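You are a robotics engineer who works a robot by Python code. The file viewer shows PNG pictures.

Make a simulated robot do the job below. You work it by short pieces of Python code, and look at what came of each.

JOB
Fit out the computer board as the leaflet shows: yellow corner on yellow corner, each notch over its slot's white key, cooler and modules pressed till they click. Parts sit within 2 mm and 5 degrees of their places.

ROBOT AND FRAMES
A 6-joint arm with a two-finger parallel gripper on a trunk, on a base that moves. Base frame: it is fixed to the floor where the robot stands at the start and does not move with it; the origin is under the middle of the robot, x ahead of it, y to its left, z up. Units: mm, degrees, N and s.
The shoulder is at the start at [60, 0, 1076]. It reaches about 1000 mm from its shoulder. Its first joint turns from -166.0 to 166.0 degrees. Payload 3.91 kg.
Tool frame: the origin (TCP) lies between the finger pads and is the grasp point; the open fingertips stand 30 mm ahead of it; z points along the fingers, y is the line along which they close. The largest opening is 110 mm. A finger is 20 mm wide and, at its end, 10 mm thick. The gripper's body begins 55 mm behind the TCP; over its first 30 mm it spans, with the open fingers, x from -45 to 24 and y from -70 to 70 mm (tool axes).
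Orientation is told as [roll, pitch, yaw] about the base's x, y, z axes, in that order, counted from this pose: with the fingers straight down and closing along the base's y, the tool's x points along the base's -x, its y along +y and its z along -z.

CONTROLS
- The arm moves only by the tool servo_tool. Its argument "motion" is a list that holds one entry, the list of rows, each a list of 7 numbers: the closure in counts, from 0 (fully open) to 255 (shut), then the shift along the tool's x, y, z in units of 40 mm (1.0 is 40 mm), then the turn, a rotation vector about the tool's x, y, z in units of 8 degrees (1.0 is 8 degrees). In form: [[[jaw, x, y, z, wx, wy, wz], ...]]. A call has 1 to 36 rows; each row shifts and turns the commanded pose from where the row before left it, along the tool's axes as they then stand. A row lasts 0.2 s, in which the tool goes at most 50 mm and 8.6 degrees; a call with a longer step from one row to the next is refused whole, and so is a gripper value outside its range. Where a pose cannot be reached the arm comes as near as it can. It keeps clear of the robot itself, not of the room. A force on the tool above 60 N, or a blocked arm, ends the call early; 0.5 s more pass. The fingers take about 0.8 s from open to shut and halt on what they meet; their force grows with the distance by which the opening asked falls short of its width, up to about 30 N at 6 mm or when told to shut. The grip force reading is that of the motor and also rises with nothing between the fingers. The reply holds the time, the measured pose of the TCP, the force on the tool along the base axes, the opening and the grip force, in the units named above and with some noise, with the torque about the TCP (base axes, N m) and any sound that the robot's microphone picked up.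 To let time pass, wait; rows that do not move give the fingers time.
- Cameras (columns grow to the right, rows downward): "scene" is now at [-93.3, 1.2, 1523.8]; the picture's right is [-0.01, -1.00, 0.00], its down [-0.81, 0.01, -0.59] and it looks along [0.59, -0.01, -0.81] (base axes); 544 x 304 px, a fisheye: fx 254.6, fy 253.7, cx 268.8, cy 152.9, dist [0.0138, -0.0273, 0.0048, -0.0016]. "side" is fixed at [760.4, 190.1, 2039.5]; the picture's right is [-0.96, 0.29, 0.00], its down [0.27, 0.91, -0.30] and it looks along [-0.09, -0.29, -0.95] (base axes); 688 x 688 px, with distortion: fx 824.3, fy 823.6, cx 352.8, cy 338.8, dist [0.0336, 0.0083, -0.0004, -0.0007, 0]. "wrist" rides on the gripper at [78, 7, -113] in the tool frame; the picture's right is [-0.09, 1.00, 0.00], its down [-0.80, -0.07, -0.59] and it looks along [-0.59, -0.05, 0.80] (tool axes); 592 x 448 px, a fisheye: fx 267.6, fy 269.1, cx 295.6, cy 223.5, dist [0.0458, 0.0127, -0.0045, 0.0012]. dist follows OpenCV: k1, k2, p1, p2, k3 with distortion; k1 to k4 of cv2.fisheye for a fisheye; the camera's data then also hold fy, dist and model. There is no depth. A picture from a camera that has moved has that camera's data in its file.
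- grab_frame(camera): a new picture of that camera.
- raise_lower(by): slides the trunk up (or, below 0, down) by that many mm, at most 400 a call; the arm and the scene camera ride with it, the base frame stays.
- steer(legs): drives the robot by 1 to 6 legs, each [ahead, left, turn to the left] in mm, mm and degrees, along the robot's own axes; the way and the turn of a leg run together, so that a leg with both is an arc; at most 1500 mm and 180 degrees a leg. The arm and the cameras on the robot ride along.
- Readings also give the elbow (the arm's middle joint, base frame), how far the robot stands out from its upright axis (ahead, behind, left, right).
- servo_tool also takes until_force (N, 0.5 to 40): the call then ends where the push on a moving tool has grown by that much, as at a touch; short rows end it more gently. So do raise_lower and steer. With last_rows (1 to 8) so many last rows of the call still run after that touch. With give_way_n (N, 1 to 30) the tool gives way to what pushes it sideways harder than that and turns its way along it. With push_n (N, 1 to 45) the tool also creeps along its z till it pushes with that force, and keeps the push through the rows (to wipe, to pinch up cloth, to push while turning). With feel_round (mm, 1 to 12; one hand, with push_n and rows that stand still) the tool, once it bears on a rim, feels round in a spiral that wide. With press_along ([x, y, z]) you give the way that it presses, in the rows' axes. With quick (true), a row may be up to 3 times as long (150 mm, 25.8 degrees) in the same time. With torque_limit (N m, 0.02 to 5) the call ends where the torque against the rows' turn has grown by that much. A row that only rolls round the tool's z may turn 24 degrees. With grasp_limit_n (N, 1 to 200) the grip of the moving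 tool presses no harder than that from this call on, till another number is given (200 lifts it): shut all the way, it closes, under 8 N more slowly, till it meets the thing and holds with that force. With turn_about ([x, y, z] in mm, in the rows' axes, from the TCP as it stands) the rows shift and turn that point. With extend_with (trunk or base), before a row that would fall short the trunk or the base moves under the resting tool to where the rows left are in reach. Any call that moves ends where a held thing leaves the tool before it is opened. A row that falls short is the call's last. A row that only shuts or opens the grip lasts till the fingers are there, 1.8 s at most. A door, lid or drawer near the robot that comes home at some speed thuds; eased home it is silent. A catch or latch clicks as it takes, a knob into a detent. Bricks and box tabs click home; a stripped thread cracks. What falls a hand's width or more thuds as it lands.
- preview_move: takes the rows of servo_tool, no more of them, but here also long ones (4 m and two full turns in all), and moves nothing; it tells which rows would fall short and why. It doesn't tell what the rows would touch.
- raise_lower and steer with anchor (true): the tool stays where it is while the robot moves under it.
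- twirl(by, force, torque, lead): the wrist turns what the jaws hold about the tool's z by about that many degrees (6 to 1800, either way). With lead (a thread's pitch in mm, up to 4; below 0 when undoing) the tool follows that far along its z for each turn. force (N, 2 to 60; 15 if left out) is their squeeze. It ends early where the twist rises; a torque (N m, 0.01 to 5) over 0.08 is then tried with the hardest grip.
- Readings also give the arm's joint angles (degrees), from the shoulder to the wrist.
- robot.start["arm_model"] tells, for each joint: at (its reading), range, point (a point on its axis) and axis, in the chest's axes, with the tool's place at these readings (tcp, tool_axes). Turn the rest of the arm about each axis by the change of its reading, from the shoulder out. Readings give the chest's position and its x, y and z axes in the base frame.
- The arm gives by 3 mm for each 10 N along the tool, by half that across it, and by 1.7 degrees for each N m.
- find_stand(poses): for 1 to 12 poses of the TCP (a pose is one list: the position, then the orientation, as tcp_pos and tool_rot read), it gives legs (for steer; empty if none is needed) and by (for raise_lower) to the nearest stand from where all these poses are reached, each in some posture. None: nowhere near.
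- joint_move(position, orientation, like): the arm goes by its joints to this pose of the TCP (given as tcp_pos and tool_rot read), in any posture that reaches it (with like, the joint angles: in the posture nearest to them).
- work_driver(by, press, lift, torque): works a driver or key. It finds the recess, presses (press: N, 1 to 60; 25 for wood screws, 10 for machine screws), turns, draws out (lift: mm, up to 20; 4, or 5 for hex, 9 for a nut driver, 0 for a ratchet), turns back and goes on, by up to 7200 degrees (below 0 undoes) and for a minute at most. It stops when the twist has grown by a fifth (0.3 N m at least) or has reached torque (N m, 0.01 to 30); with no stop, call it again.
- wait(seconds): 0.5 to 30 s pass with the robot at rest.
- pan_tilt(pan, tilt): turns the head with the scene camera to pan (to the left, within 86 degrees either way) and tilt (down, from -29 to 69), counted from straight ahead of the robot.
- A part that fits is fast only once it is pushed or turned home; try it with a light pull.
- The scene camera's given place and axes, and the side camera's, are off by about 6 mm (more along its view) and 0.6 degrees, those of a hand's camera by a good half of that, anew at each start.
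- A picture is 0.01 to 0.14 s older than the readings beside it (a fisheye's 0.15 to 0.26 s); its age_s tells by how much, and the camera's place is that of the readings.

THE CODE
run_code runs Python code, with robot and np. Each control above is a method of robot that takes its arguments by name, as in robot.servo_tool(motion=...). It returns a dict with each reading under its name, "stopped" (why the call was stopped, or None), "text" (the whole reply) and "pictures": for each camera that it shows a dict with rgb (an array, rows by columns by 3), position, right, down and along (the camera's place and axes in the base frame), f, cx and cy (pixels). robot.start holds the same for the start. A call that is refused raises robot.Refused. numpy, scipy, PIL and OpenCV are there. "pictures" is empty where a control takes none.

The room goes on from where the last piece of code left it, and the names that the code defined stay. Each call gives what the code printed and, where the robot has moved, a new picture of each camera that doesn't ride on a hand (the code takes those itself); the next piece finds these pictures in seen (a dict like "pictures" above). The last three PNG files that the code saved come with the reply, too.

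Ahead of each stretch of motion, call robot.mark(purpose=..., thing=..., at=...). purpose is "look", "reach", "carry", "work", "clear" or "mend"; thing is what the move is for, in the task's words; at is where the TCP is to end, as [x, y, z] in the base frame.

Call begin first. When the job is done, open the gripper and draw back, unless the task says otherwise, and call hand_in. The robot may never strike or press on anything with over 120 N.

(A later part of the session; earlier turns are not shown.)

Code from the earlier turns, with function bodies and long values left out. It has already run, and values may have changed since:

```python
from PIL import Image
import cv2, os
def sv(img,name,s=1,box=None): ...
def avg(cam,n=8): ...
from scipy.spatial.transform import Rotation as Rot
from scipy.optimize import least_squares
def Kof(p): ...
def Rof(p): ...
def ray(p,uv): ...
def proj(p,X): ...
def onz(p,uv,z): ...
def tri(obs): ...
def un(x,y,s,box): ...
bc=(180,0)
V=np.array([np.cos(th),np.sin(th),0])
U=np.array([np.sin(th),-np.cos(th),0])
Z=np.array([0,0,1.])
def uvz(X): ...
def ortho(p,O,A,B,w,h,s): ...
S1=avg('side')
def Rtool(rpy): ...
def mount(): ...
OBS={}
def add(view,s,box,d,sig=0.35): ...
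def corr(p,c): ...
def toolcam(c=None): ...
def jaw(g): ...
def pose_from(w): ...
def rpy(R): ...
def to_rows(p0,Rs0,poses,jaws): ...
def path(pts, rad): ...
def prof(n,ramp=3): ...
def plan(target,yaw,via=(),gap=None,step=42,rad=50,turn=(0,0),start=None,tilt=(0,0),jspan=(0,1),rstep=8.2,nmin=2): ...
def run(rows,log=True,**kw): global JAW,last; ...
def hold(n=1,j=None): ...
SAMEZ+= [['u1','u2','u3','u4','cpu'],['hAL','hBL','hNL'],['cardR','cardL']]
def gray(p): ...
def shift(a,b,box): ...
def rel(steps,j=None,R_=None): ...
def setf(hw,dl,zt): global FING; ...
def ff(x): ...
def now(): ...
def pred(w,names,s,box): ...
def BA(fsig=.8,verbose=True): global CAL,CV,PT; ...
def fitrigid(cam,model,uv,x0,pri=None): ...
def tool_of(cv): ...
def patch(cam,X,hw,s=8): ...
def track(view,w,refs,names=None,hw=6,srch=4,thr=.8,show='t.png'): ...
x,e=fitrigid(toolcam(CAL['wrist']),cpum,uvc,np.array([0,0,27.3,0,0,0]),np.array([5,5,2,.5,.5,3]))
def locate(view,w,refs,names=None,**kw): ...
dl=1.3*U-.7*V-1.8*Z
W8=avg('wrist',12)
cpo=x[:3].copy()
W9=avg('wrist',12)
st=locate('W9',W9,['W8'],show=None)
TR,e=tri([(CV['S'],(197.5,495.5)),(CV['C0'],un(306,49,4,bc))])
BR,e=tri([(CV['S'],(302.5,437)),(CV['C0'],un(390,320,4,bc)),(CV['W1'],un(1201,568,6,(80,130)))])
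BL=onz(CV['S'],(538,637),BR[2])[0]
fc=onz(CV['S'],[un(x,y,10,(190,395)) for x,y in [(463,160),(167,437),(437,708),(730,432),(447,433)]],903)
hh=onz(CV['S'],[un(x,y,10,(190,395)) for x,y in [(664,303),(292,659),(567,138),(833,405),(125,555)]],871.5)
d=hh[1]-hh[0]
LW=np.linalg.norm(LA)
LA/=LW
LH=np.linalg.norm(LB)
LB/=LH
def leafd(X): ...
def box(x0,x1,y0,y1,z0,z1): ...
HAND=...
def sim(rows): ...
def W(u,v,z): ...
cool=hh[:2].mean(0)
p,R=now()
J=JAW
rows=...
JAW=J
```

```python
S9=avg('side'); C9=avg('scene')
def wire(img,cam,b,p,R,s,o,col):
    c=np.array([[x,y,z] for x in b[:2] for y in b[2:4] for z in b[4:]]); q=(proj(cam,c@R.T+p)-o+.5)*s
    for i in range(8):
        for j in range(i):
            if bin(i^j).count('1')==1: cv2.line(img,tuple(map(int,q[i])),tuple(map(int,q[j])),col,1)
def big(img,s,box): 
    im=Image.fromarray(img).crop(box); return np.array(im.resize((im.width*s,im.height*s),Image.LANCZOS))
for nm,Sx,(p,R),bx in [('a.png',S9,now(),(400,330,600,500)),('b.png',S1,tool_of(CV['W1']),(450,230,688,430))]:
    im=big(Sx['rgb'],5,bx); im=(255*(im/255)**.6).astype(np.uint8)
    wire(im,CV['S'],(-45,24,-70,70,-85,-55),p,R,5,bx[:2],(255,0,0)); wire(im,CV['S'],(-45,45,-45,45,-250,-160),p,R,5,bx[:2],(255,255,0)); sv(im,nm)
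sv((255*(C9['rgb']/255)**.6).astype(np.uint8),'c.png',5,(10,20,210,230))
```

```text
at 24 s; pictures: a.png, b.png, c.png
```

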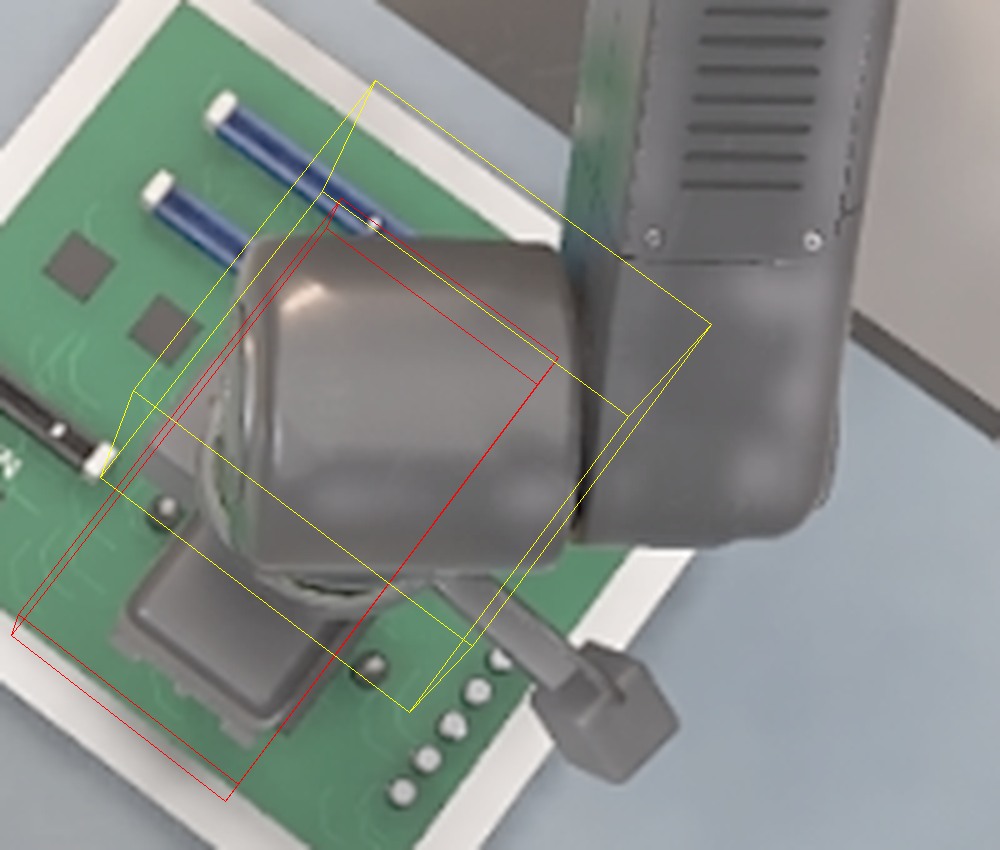

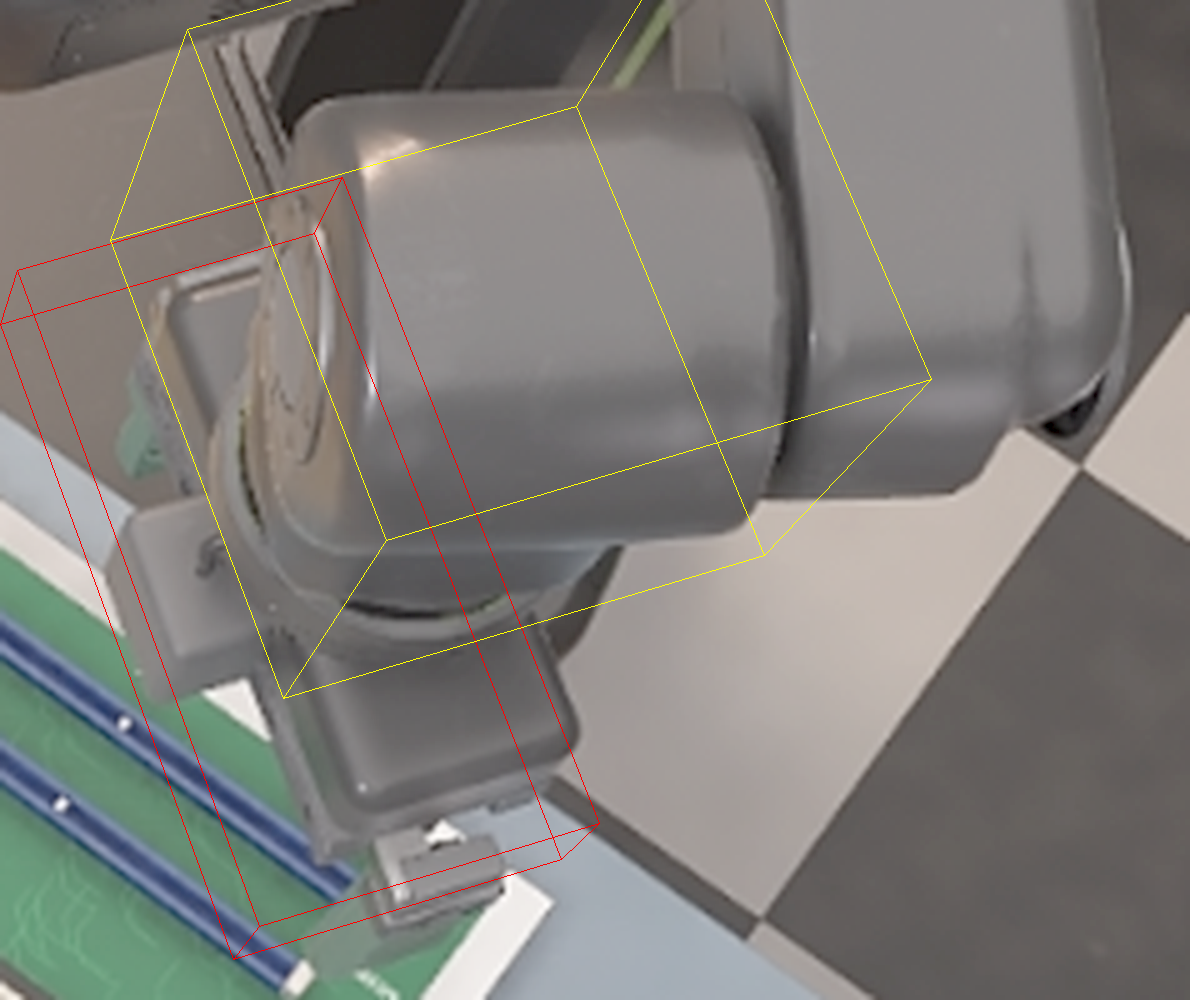

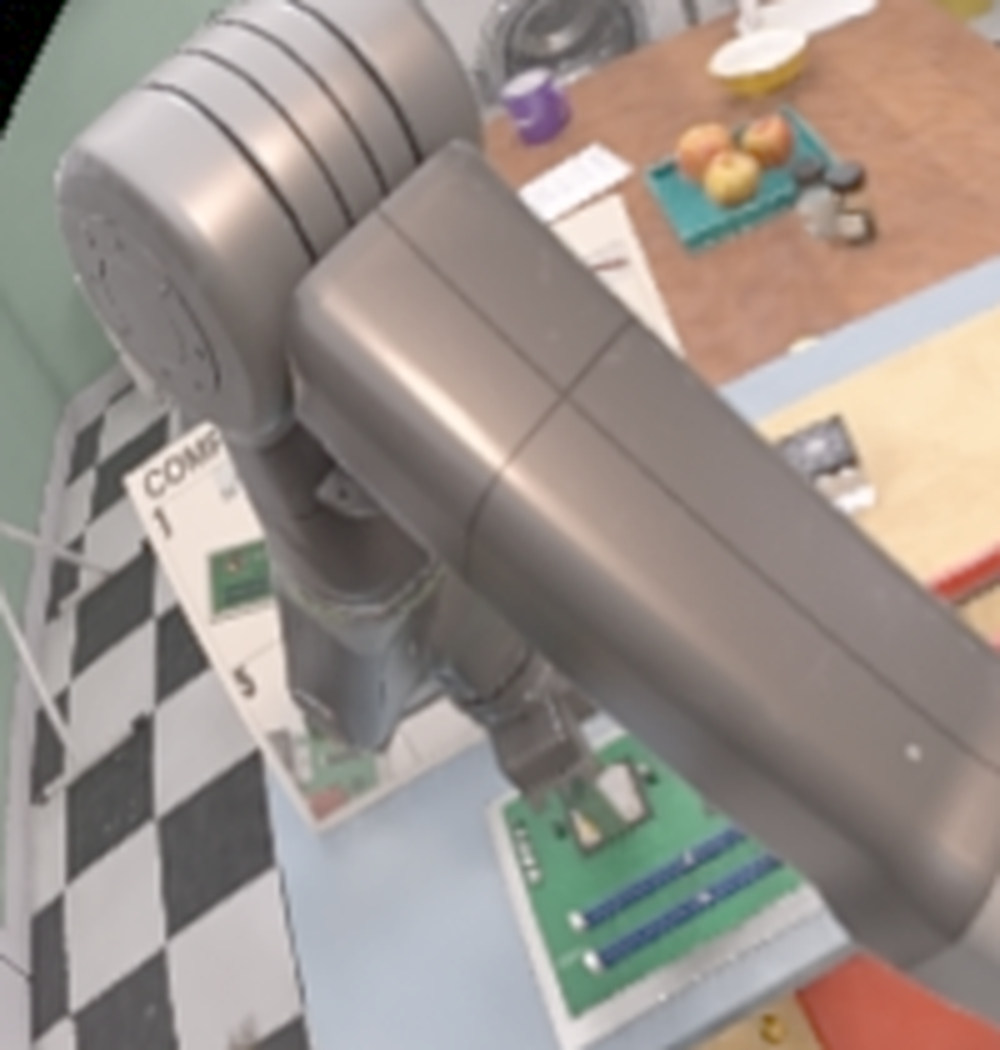

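```python
p,R=now()
robot.mark(purpose='clear',thing='processor',at=[float(p[0]),float(p[1]),float(p[2])])
run(hold(1,jaw(47)))
p,R=now()
robot.mark(purpose='reach',thing='cooler',at=[float(cool[0]),float(cool[1]),916])
rows=plan([cool[0],cool[1],962],118.7,via=[[p[0],p[1],990],W(555,530,990),[cool[0],cool[1],985]],rad=[45,90,22],turn=(40,70),gap=76,jspan=(.15,.8))
print(len(rows))
run(rows+hold(3,rows[-1][0]))
W10=avg('wrist',12); S10=avg('side')
sv(W10['rgb'],'a.png',2); sv(W10['rgb'],'b.png',7,(205,110,380,230)); sv(S10['rgb'],'c.png',10,(410,405,500,495))
```

```text
time: 24.7 | tcp_pos: [564.5, 27.0, 907.3] | tool_rot: [0.2, -0.1, -54.8] | force: [0.4, -0.1, 0.5] | mean force: [-0.36, 0.27, -0.1] | ft_torque: [-0.02, 0.0, 0.01] | finger_gap: 46.7 | finger_force: 0.1 | joint angles: [-72.0, 46.2, 0.0, 90.8, -0.1, 42.9, 127.4] | joints allow a turn about the tool's z of: [40.0, -300.0]
  pose [563.86  26.85 906.75] [303.92 475.71 906.75] [  0.14   0.02 -54.75]
31
time: 32.2 | tcp_pos: [853.9, -66.9, 961.7] | tool_rot: [0.2, 0.2, 118.7] | force: [-0.8, -0.3, 0.6] | mean force: [-0.04, 0.14, -0.41] | ft_torque: [-0.02, -0.01, 0.03] | finger_gap: 75.8 | finger_force: 0.1 | joint angles: [-40.8, 52.1, 0.0, 65.5, -0.1, 62.4, -77.4] | joints allow a turn about the tool's z of: [250.0, -90.0]
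  pose [853.18 -66.02 962.25] [546.9  658.17 962.25] [  0.1    0.14 118.66]
at 32 s; pictures: scene, side, a.png, b.png, c.png
```

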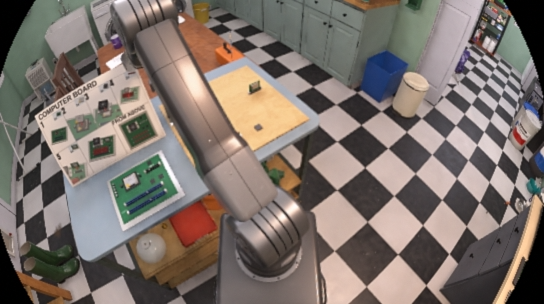

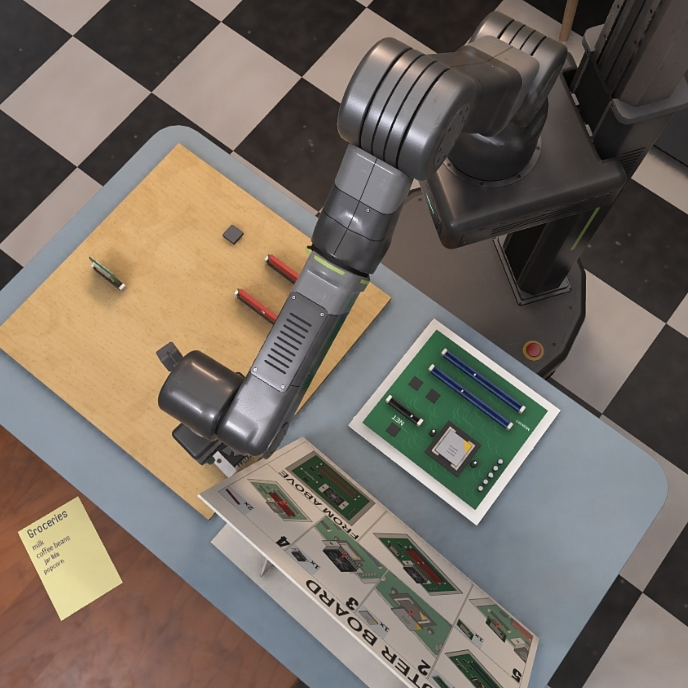

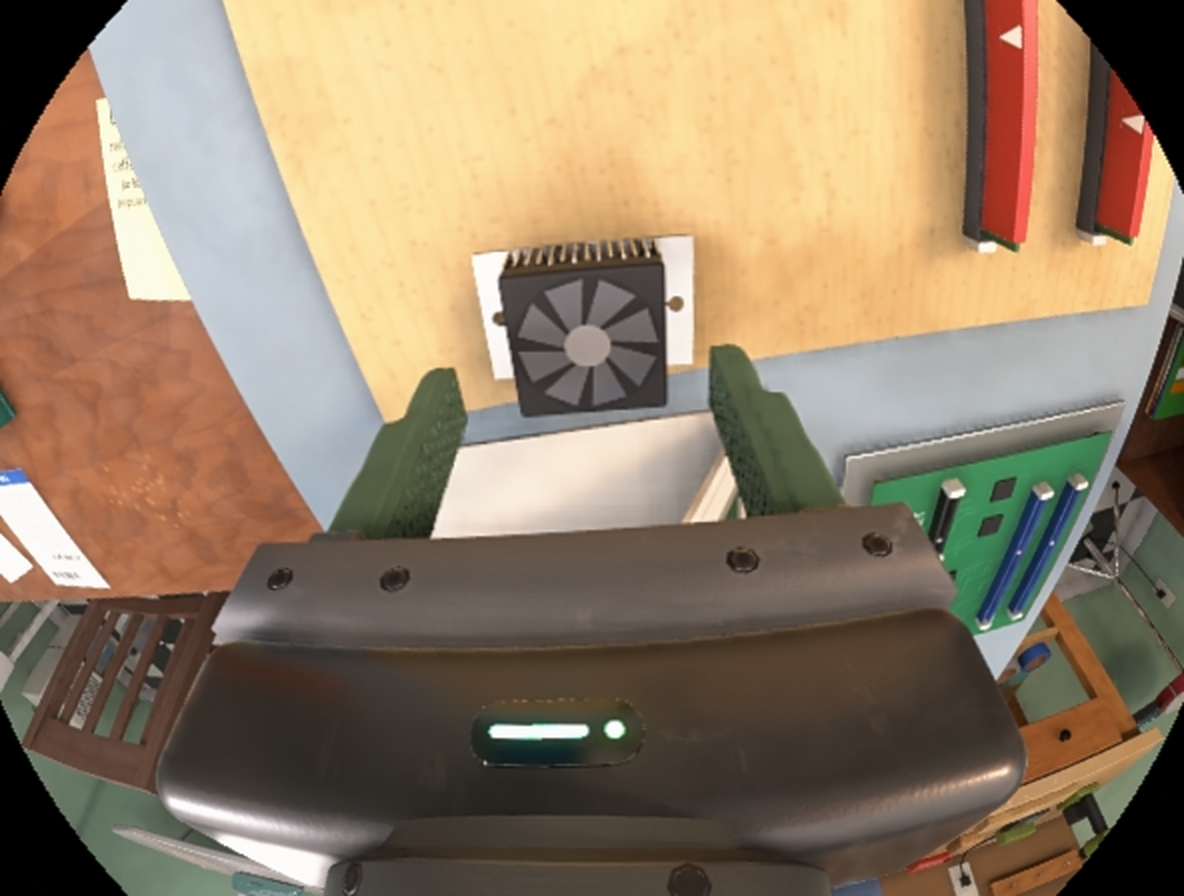

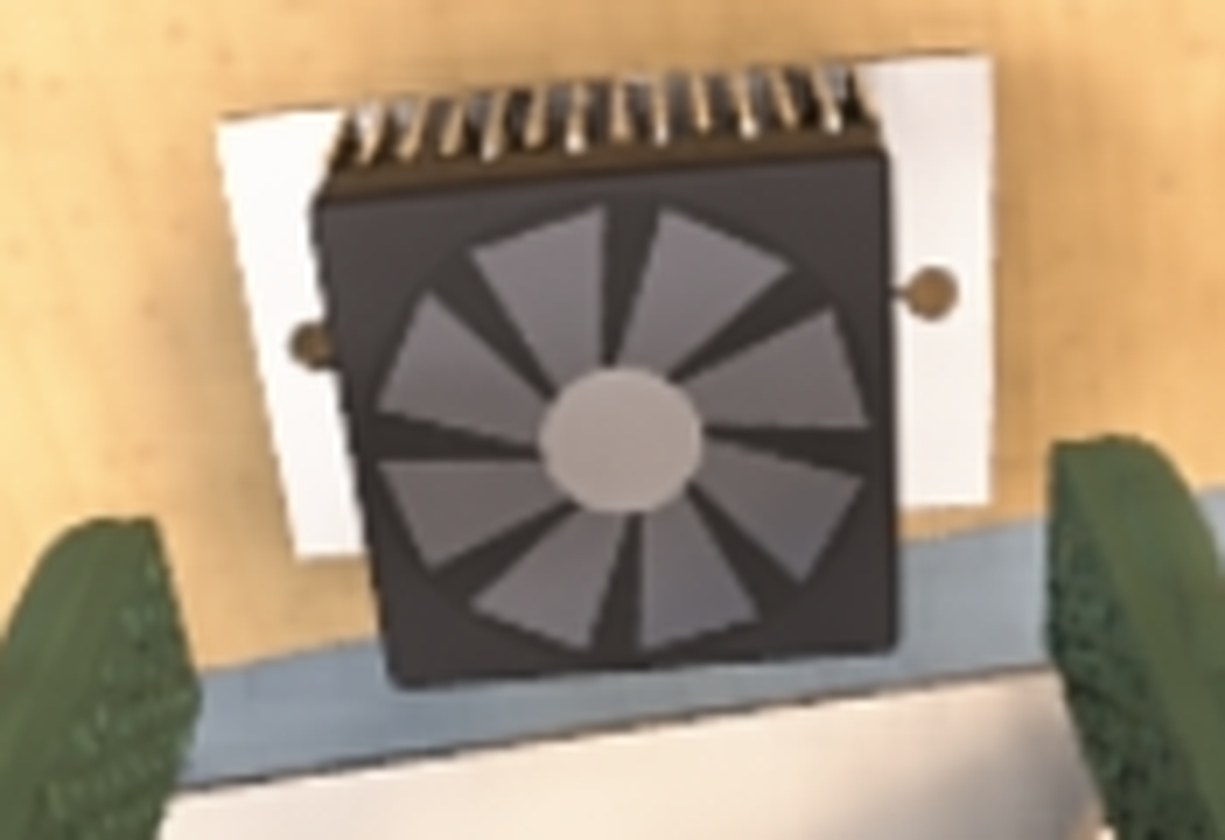

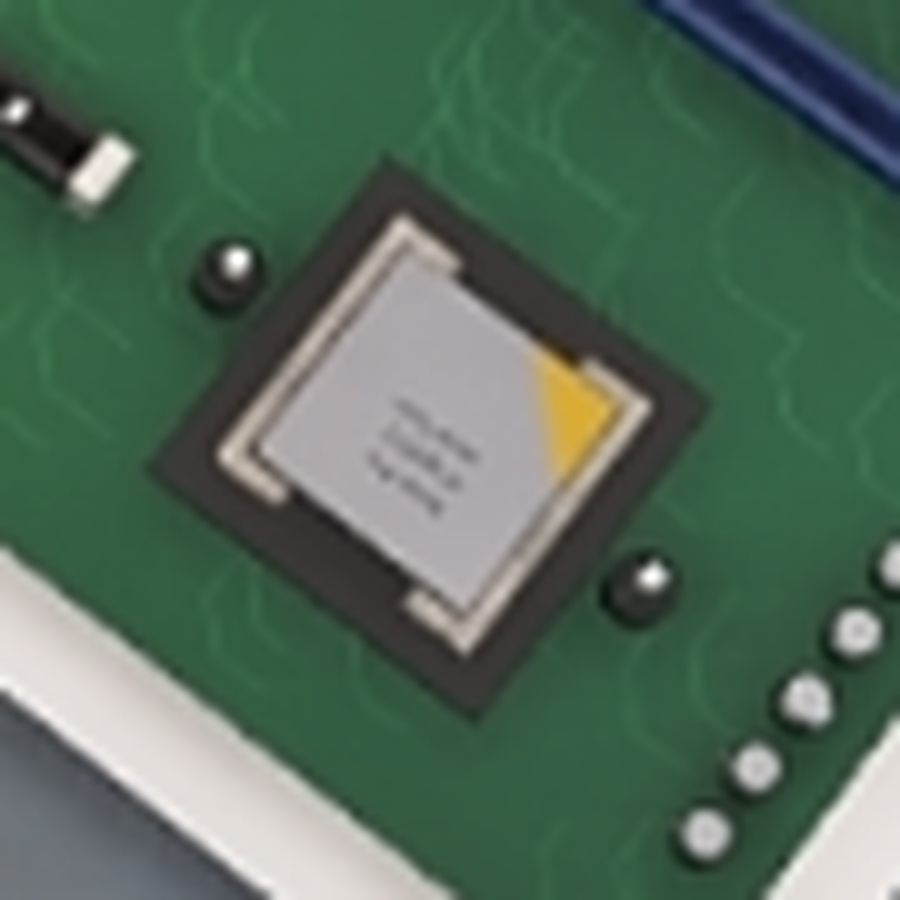

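```python
track('W10',W10,['W1'],['s1R','s2R','s1L','s2L','k1','k2','q1','q2','nR','gNR','gFR'],thr=.7)
add('W10',7,(205,110),{'t1':(889,152),'t2':(307,204),'t3':(391,693),'t4':(901,651),'f1':(992,57),'f4':(988,503),'f2':(214,125),'holeN':(931,293),'holeF':(315,346),'fan':(621,440)})
add('S',10,(190,395),{'t1':(463,160),'t2':(167,437),'f1':(567,138),'f4':(833,405),'f2':(125,555),'holeF':(292,659)})
add('S',10,(190,395),{'t3':(437,708),'t4':(730,432)},.7)
SAMEZ+=[['t1','t2','t3','t4'],['f1','f2','f4','holeN','holeF']]
sv(W10['rgb'],'a.png',7,(415,190,575,330))
BA(verbose=['t1','t2','t3','t4','fan','f1','f2','f4','holeN','holeF','pL','pR'])
```

```text
nR 0.89 du -3.5 dv -0.5; gNR 0.89 du -1.6 dv -2.2; gFR 0.87 du 0.1 dv 2.0
cost 59.98104259758506 311
wrist [ 1.6  -1.89  0.07  0.08  0.37  0.13] [0.33 0.42 0.56 0.13 0.09 0.09]
side [ 1.55  0.82  6.67  0.42 -0.08 -0.16] [3.54 3.77 1.42 0.2  0.19 0.11]
scene [ 0.56  2.39 -3.54 -0.37  0.26  0.61] [3.7  3.65 5.34 0.26 0.26 0.26]
S rms 0.18 [ 0.05  0.03  0.01  0.02 -0.   -0.  ] [('oNL', array([0.2, 0.9]))]
C0 rms 0.22 [ 0.    0.02 -0.01 -0.01  0.01  0.02] []
W0 rms 0.35 [ 0.02 -0.05 -0.03 -0.01 -0.03 -0.03] [('gNL', array([-1. , -0.4]))]
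W1 rms 0.17 [-2.18  1.6   1.29 -0.05  0.09  0.07] []
W2 rms 0.13 [ 0.36 -0.45  1.17  0.02  0.06 -0.01] []
W4 rms 0.08 [-0.08 -0.23 -0.24  0.03 -0.04  0.03] []
W6 rms 0.16 [-0.42 -0.11 -0.86  0.04 -0.07 -0.04] []
W7 rms 0.10 [ 0.16  0.29  0.1  -0.04 -0.    0.09] []
W8 rms 0.08 [-0.28 -0.28 -0.14  0.04  0.01 -0.08] []
W9 rms 0.13 [ 0.39  0.16  1.35 -0.04  0.06  0.04] []
W10 rms 0.34 [-0.51 -0.2  -0.49  0.03 -0.08 -0.03] [('gFR', array([1.4, 0.5]))]
f1 [ 829.11 -111.55  873.51] [570.15 612.2  873.51] [0.44 0.42 0.87]
f2 [903.86 -70.82 873.46] [580.1  696.75 873.46] [0.47 0.44 0.87]
f4 [803.03 -63.21 873.42] [515.63 618.86 873.42] [0.46 0.43 0.85]
fan [853.42 -67.27 906.74] [548.05 657.64 906.74] [0.43 0.46 1.04]
holeF [884.66 -49.93 873.43] [551.96 693.15 873.43] [0.46 0.45 0.86]
holeN [822.19 -84.24 873.39] [543.86 622.34 873.39] [0.42 0.4  0.83]
pL [543.26  56.99 889.37] [267.42 476.3  889.37] [0.34 0.42 1.02]
pR [584.61  -1.56 889.39] [339.09 476.22 889.39] [0.49 0.51 1.05]
t1 [ 842.47 -104.14  906.35] [571.82 627.4  906.35] [0.43 0.4  0.94]
t2 [890.16 -78.04 906.34] [578.08 681.39 906.34] [0.43 0.44 0.94]
t3 [864.21 -30.15 906.42] [523.99 687.89 906.42] [0.45 0.62 0.94]
t4 [816.33 -56.59 906.35] [517.91 633.53 906.35] [0.52 0.52 0.94]
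at 32 s; pictures: t.png, a.png
```

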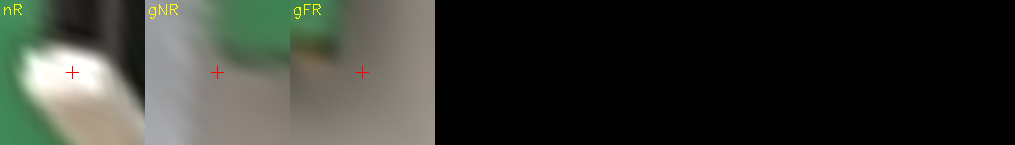

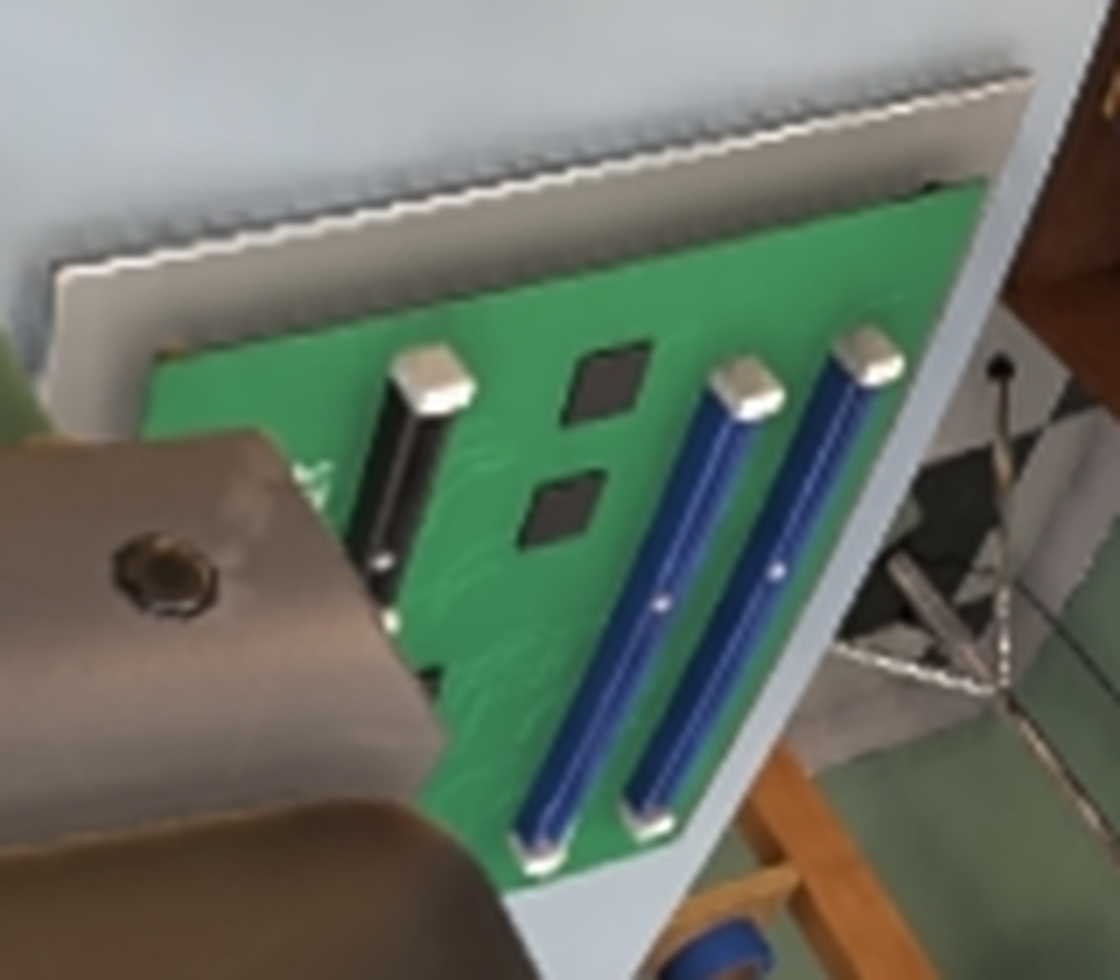

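```python
add('W10',7,(415,190),{'gFR':(155,365),'gNR':(989,183),'nR':(444,400),'s2R':(761,406),'s1R':(881,372),'k2':(661,603),'k1':(777,571),'kn':(383,561),'s2L':(544,865),'s1L':(653,829),'q1':(609,385),'q2':(564,512)},.4)
BA(verbose=['t1','t2','t3','t4','fan','f1','f2','f4','holeN','holeF','pL','pR','s1L','s1R','s2L','s2R','nL','nR','u1'])
ck=['t1','t2','t3','t4','fan','f1','f2','f4','holeN','holeF']
cool=np.mean([PT[k] for k in ['t1','t2','t3','t4','fan','f2','f4','holeN','holeF']],0)
d=PT['f2']-PT['f1']+PT['holeF']-PT['holeN']+PT['t2']-PT['t1']+PT['t3']-PT['t4']; YC=np.degrees(np.arctan2(d[1],d[0]))+90; print(cool,YC)
st=tool_of(CV['W10']); print(st[0],rpy(st[1]))
```

```text
cost 49.707705026174196 329
wrist [ 1.71 -1.61 -0.07  0.18  0.33  0.08] [0.3  0.38 0.55 0.11 0.08 0.08]
side [ 4.78  3.09  6.52  0.53 -0.21 -0.16] [3.7  3.88 1.45 0.21 0.19 0.11]
scene [ 0.05  1.86 -2.82 -0.38  0.28  0.64] [3.69 3.6  5.31 0.25 0.26 0.26]
S rms 0.17 [ 0.03  0.02  0.01  0.02 -0.01 -0.01] [('oNL', array([0.2, 0.9]))]
C0 rms 0.22 [ 0.    0.01 -0.01 -0.01  0.01  0.02] []
W0 rms 0.32 [ 0.04  0.02 -0.01 -0.04 -0.02 -0.04] [('gNL', array([-1. , -0.1]))]
W1 rms 0.15 [-1.5   1.97  1.57 -0.04  0.05  0.11] []
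W2 rms 0.13 [ 0.4  -0.35  1.16  0.01  0.06 -0.  ] []
W4 rms 0.09 [-0.09 -0.21 -0.27  0.02 -0.04  0.04] []
W6 rms 0.16 [-0.46 -0.13 -0.93  0.04 -0.08 -0.05] []
W7 rms 0.10 [ 0.1   0.27 -0.02 -0.02 -0.02  0.08] []
W8 rms 0.08 [-0.34 -0.29 -0.26  0.06 -0.01 -0.09] []
W9 rms 0.13 [ 0.31  0.15  1.18 -0.03  0.04  0.03] []
W10 rms 0.11 [-0.41 -0.22 -0.23  0.08 -0.04 -0.05] []
f1 [ 828.89 -111.72  872.57] [570.16 611.93 872.57] [0.43 0.41 0.84]
f2 [903.86 -70.77 872.54] [580.06 696.78 872.54] [0.44 0.44 0.84]
f4 [802.71 -63.27 872.48] [515.49 618.57 872.48] [0.44 0.42 0.82]
fan [853.18 -67.17 905.88] [547.84 657.5  905.88] [0.42 0.46 1.02]
holeF [884.57 -49.85 872.51] [551.83 693.12 872.51] [0.43 0.45 0.83]
holeN [821.97 -84.32 872.5 ] [543.8  622.12 872.5 ] [0.41 0.4  0.8 ]
nL [597.61 -20.4  884.28] [361.98 475.94 884.28] [0.39 0.45 0.7 ]
nR [629.77 -65.2  884.2 ] [417.13 476.3  884.2 ] [0.48 0.44 0.7 ]
pL [542.98  57.2  890.  ] [267.08 476.2  890.  ] [0.34 0.41 1.02]
pR [584.28  -1.29 890.02] [338.69 476.11 890.02] [0.49 0.5  1.06]
s1L [452.16   3.14 883.65] [258.72 370.83 883.65] [0.45 0.46 0.68]
s1R [ 531.53 -109.61  883.76] [396.6  370.46 883.76] [0.51 0.5  0.69]
s2L [477.4   20.74 883.87] [258.94 401.61 883.87] [0.4  0.43 0.69]
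s2R [556.54 -92.03 883.87] [396.72 401.03 883.87] [0.49 0.48 0.69]
t1 [ 842.2  -104.17  905.37] [571.69 627.16 905.37] [0.42 0.39 0.93]
t2 [890.08 -77.9  905.38] [577.92 681.41 905.38] [0.42 0.44 0.93]
t3 [863.98 -29.86 905.46] [523.63 687.87 905.46] [0.44 0.62 0.94]
t4 [815.94 -56.49 905.38] [517.6  633.28 905.38] [0.51 0.52 0.93]
u1 [1009.47 -331.46  872.43] [853.85 632.33 872.43] [0.57 0.51 1.07]
[853.16 -67.09 890.83] 118.79187454408266
[853.83 -66.25 962.2 ] [  0.05   0.22 118.69]
at 32 s; pictures: none, as the robot has not moved
```

```python
run(plan([cool[0],cool[1],915.5],118.8,step=15,start=st)+hold(3))
W11=avg('wrist',12)
st=locate('W11',W11,['W10'],ck+['nR','s1R','s2R','gNR'])
print(st[1].T@(cool-st[0]))
sv(W11['rgb'],'a.png',2)
```

```text
time: 34.1 | tcp_pos: [852.1, -68.2, 916.4] | tool_rot: [0.2, 0.1, 118.7] | force: [-0.6, -0.2, -0.1] | mean force: [-0.08, 0.35, 0.16] | ft_torque: [-0.02, -0.03, 0.01] | finger_gap: 75.8 | finger_force: 0.0 | joint angles: [-40.8, 55.8, 0.0, 67.1, -0.1, 57.2, -77.4] | joints allow a turn about the tool's z of: [250.0, -90.0]
  pose [852.26 -67.6  916.63] [547.66 656.49 916.63] [  0.18   0.06 118.67]
t1 0.97 du 0.8 dv 0.6; t2 0.94 du 0.4 dv 0.5; t4 0.80 du 0.0 dv 0.6; fan 0.96 du -0.1 dv 0.8; f1 0.97 du 0.0 dv 0.4; f2 0.98 du 0.2 dv 0.8; holeN 0.95 du -0.1 dv 0.0; s1R 0.93 du -3.1 dv -3.1; s2R 0.98 du -3.2 dv -2.9; gNR 0.96 du -1.0 dv -1.2
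W11 n 10 rms 0.36 [ 0.89  0.25  0.71  0.13 -0.09 -0.12] tool [851.49 -67.53 916.04] [547.16 655.91 916.04] [  0.05   0.2  118.72]
[ 0.33 -1.7  25.2 ]
at 34 s; pictures: scene, side, t.png, a.png
```

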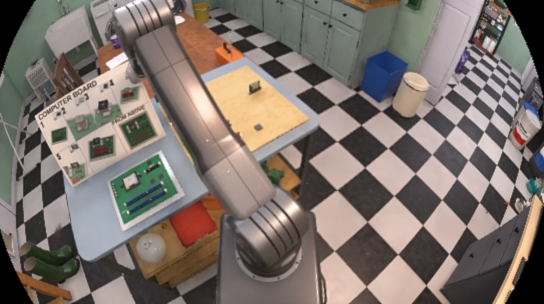

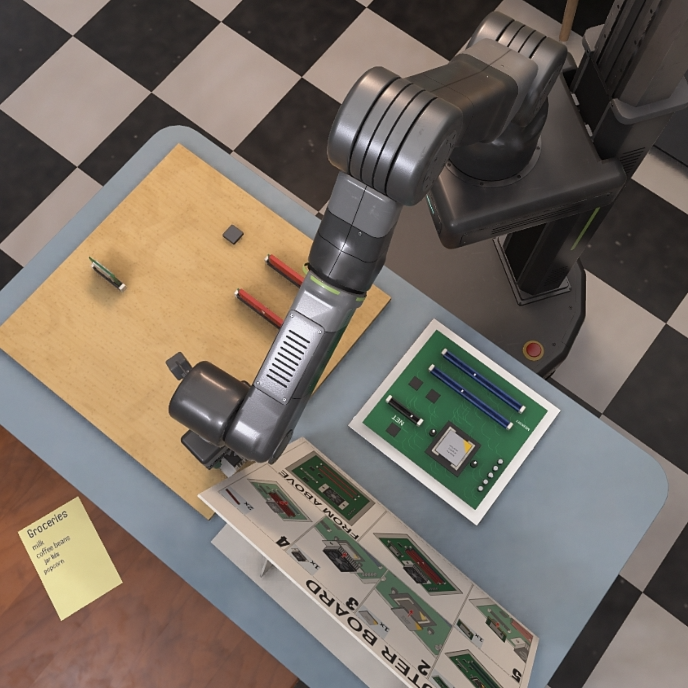

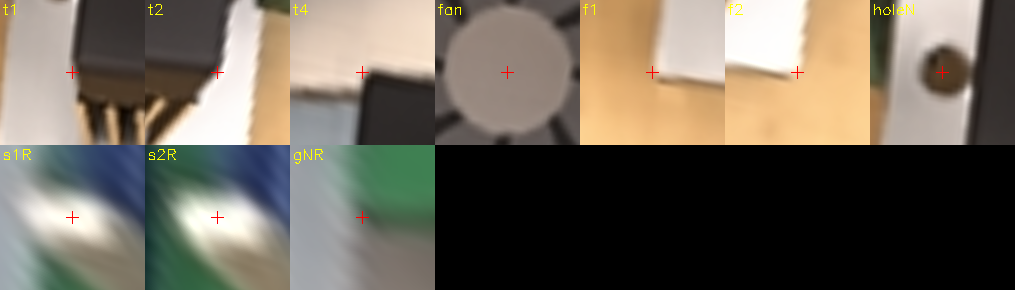

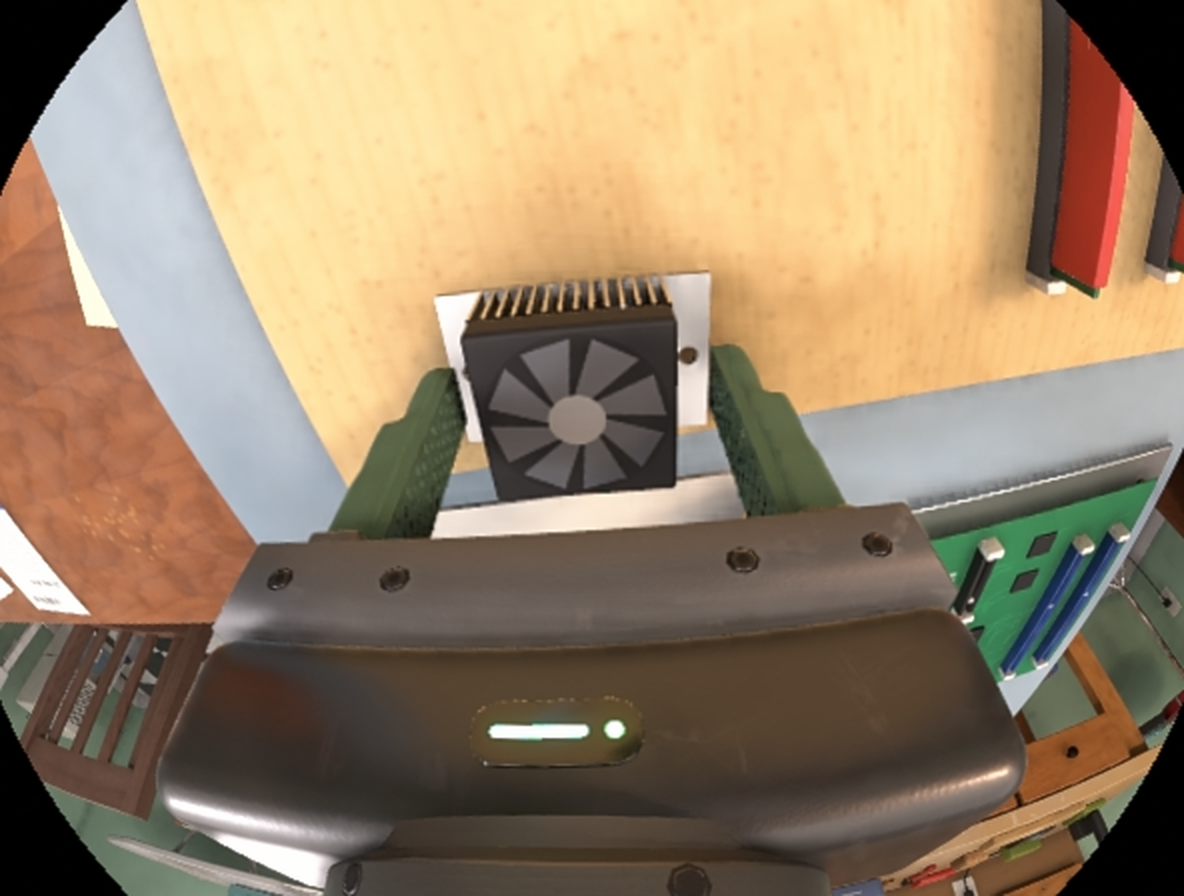

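```python
for k in ['s1R','s2R','gNR']: del OBS[('W11',k)]
run([[JAW,.2/40,-1.5/40,.3/40,0,0,0]]+hold(3,255),grasp_limit_n=30)
W12=avg('wrist',12)
sv(W12['rgb'],'a.png',7,(205,125,380,260))
```

```text
time: 35.4 | tcp_pos: [853.7, -68.5, 915.0] | tool_rot: [0.0, -0.4, 118.7] | force: [-0.1, 1.3, -0.1] | mean force: [0.03, -0.14, -0.09] | ft_torque: [0.05, -0.03, -0.02] | finger_gap: 55.9 | finger_force: 30.6 | joint angles: [-40.5, 55.8, 0.0, 66.9, 0.3, 57.2, -77.9] | joints allow a turn about the tool's z of: [250.0, -90.0]
  pose [853.26 -68.17 916.26] [548.7  656.99 916.26] [  0.19  -0.19 118.72]
at 35 s; pictures: scene, side, a.png
```

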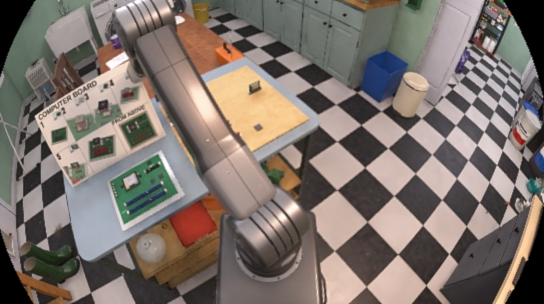

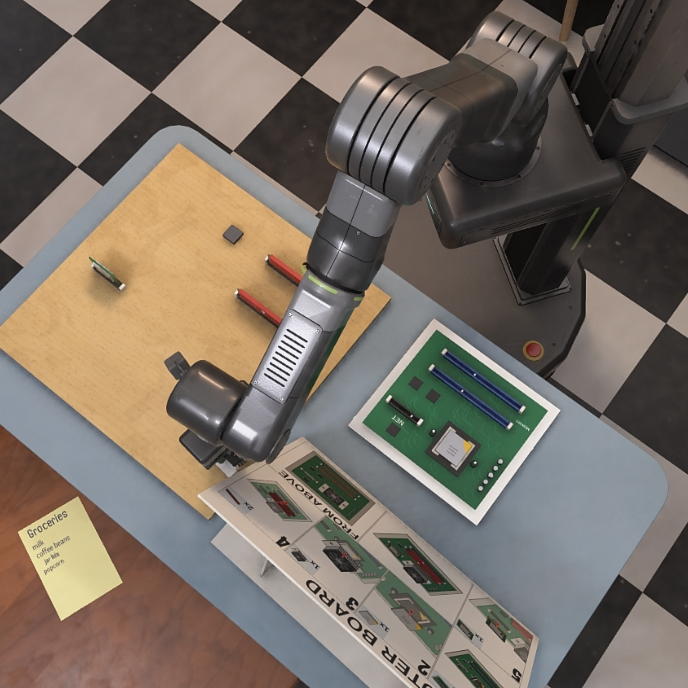

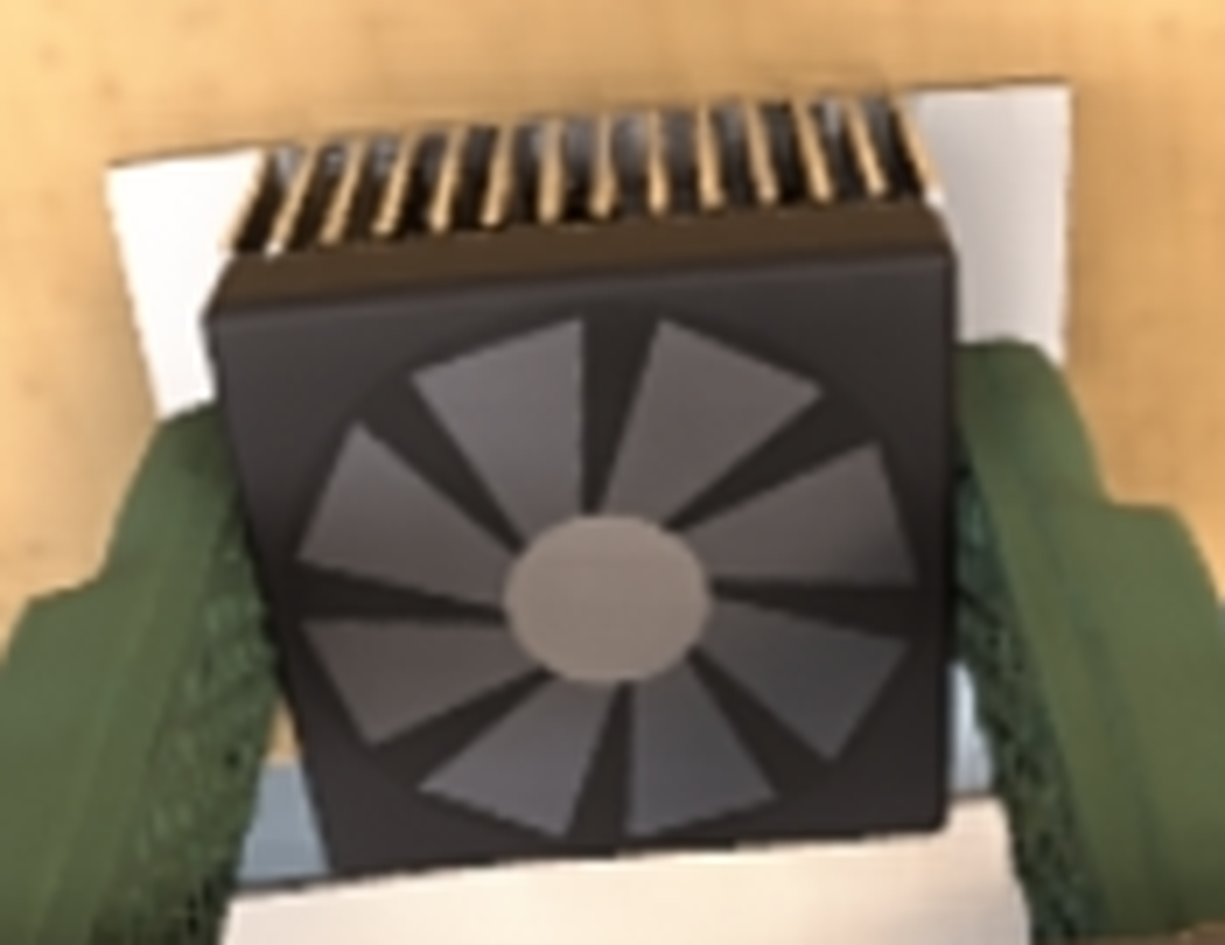

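```python
sock=np.mean([PT[k] for k in ['pL','pR','bNL','bNR','bFL','bFR']],0)
d=PT['s1R']-PT['s1L']+PT['s2R']-PT['s2L']+PT['gNR']-PT['gNL']+PT['gFR']-PT['gFL']; YB=np.degrees(np.arctan2(d[1],d[0])); print(sock,YB)
p,R=now()
robot.mark(purpose='carry',thing='cooler',at=[float(sock[0]),float(sock[1]),928])
rows=plan([sock[0],sock[1],948],YB+90,via=[[p[0],p[1],985],W(550,520,990),[sock[0],sock[1],990]],rad=[50,90,40],turn=(150,25),step=40)
print(len(rows),[round(leafd(HAND@R.T+p)) for p,R in sim(rows)],robot.preview_move(motion=[rows])['text'])
run(rows+hold(3))
W13=avg('wrist',12)
track('W13',W13,['W1','W7'],[k for k in PT if PT[k][0]<700 and PT[k][1]>-160],thr=.75)
sv(W13['rgb'],'a.png',2); sv(W13['rgb'],'b.png',7,(205,125,380,260))
```

```text
[563.67  28.02 883.52] -54.84567224018695
20 [19, 19, 20, 24, 27, 39, 56, 70, 75, 78, 83, 90, 99, 108, 118, 129, 136, 134, 128, 125] every row is in reach
time: 40.8 | tcp_pos: [567.1, 28.8, 946.4] | tool_rot: [-0.2, -0.1, 35.1] | force: [0.4, -0.6, -1.1] | mean force: [0.13, -0.01, -1.21] | ft_torque: [0.01, 0.01, 0.02] | finger_gap: 55.9 | finger_force: 30.8 | joint angles: [-72.0, 42.1, 0.0, 89.6, -0.3, 48.3, 37.5] | joints allow a turn about the tool's z of: [130.0, -210.0]
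  pose [565.27  29.04 946.24] [302.94 478.12 946.24] [-0.18 -0.07 35.03]
c1 0.93 du 0.5 dv 0.6; c2 0.93 du 0.5 dv 0.4; c3 0.93 du 0.5 dv 0.5; c4 0.93 du 0.4 dv 0.5; c5 0.94 du 0.2 dv 0.6; gFR 0.99 du -1.0 dv 0.2; gNR 0.98 du -1.2 dv 1.9; k1 0.85 du -0.8 dv 1.5; k2 0.80 du -0.8 dv 1.2; kn 0.80 du -0.5 dv 0.6; nL 0.92 du -0.5 dv 0.5; nR 0.83 du -0.6 dv 0.1; oNL 0.86 du 1.2 dv -0.5; s1R 0.95 du -1.1 dv 1.5; s2L 0.95 du 0.4 dv 1.4; s2R 0.95 du -1.0 dv 1.0
at 41 s; pictures: scene, side, t.png, a.png, b.png
```

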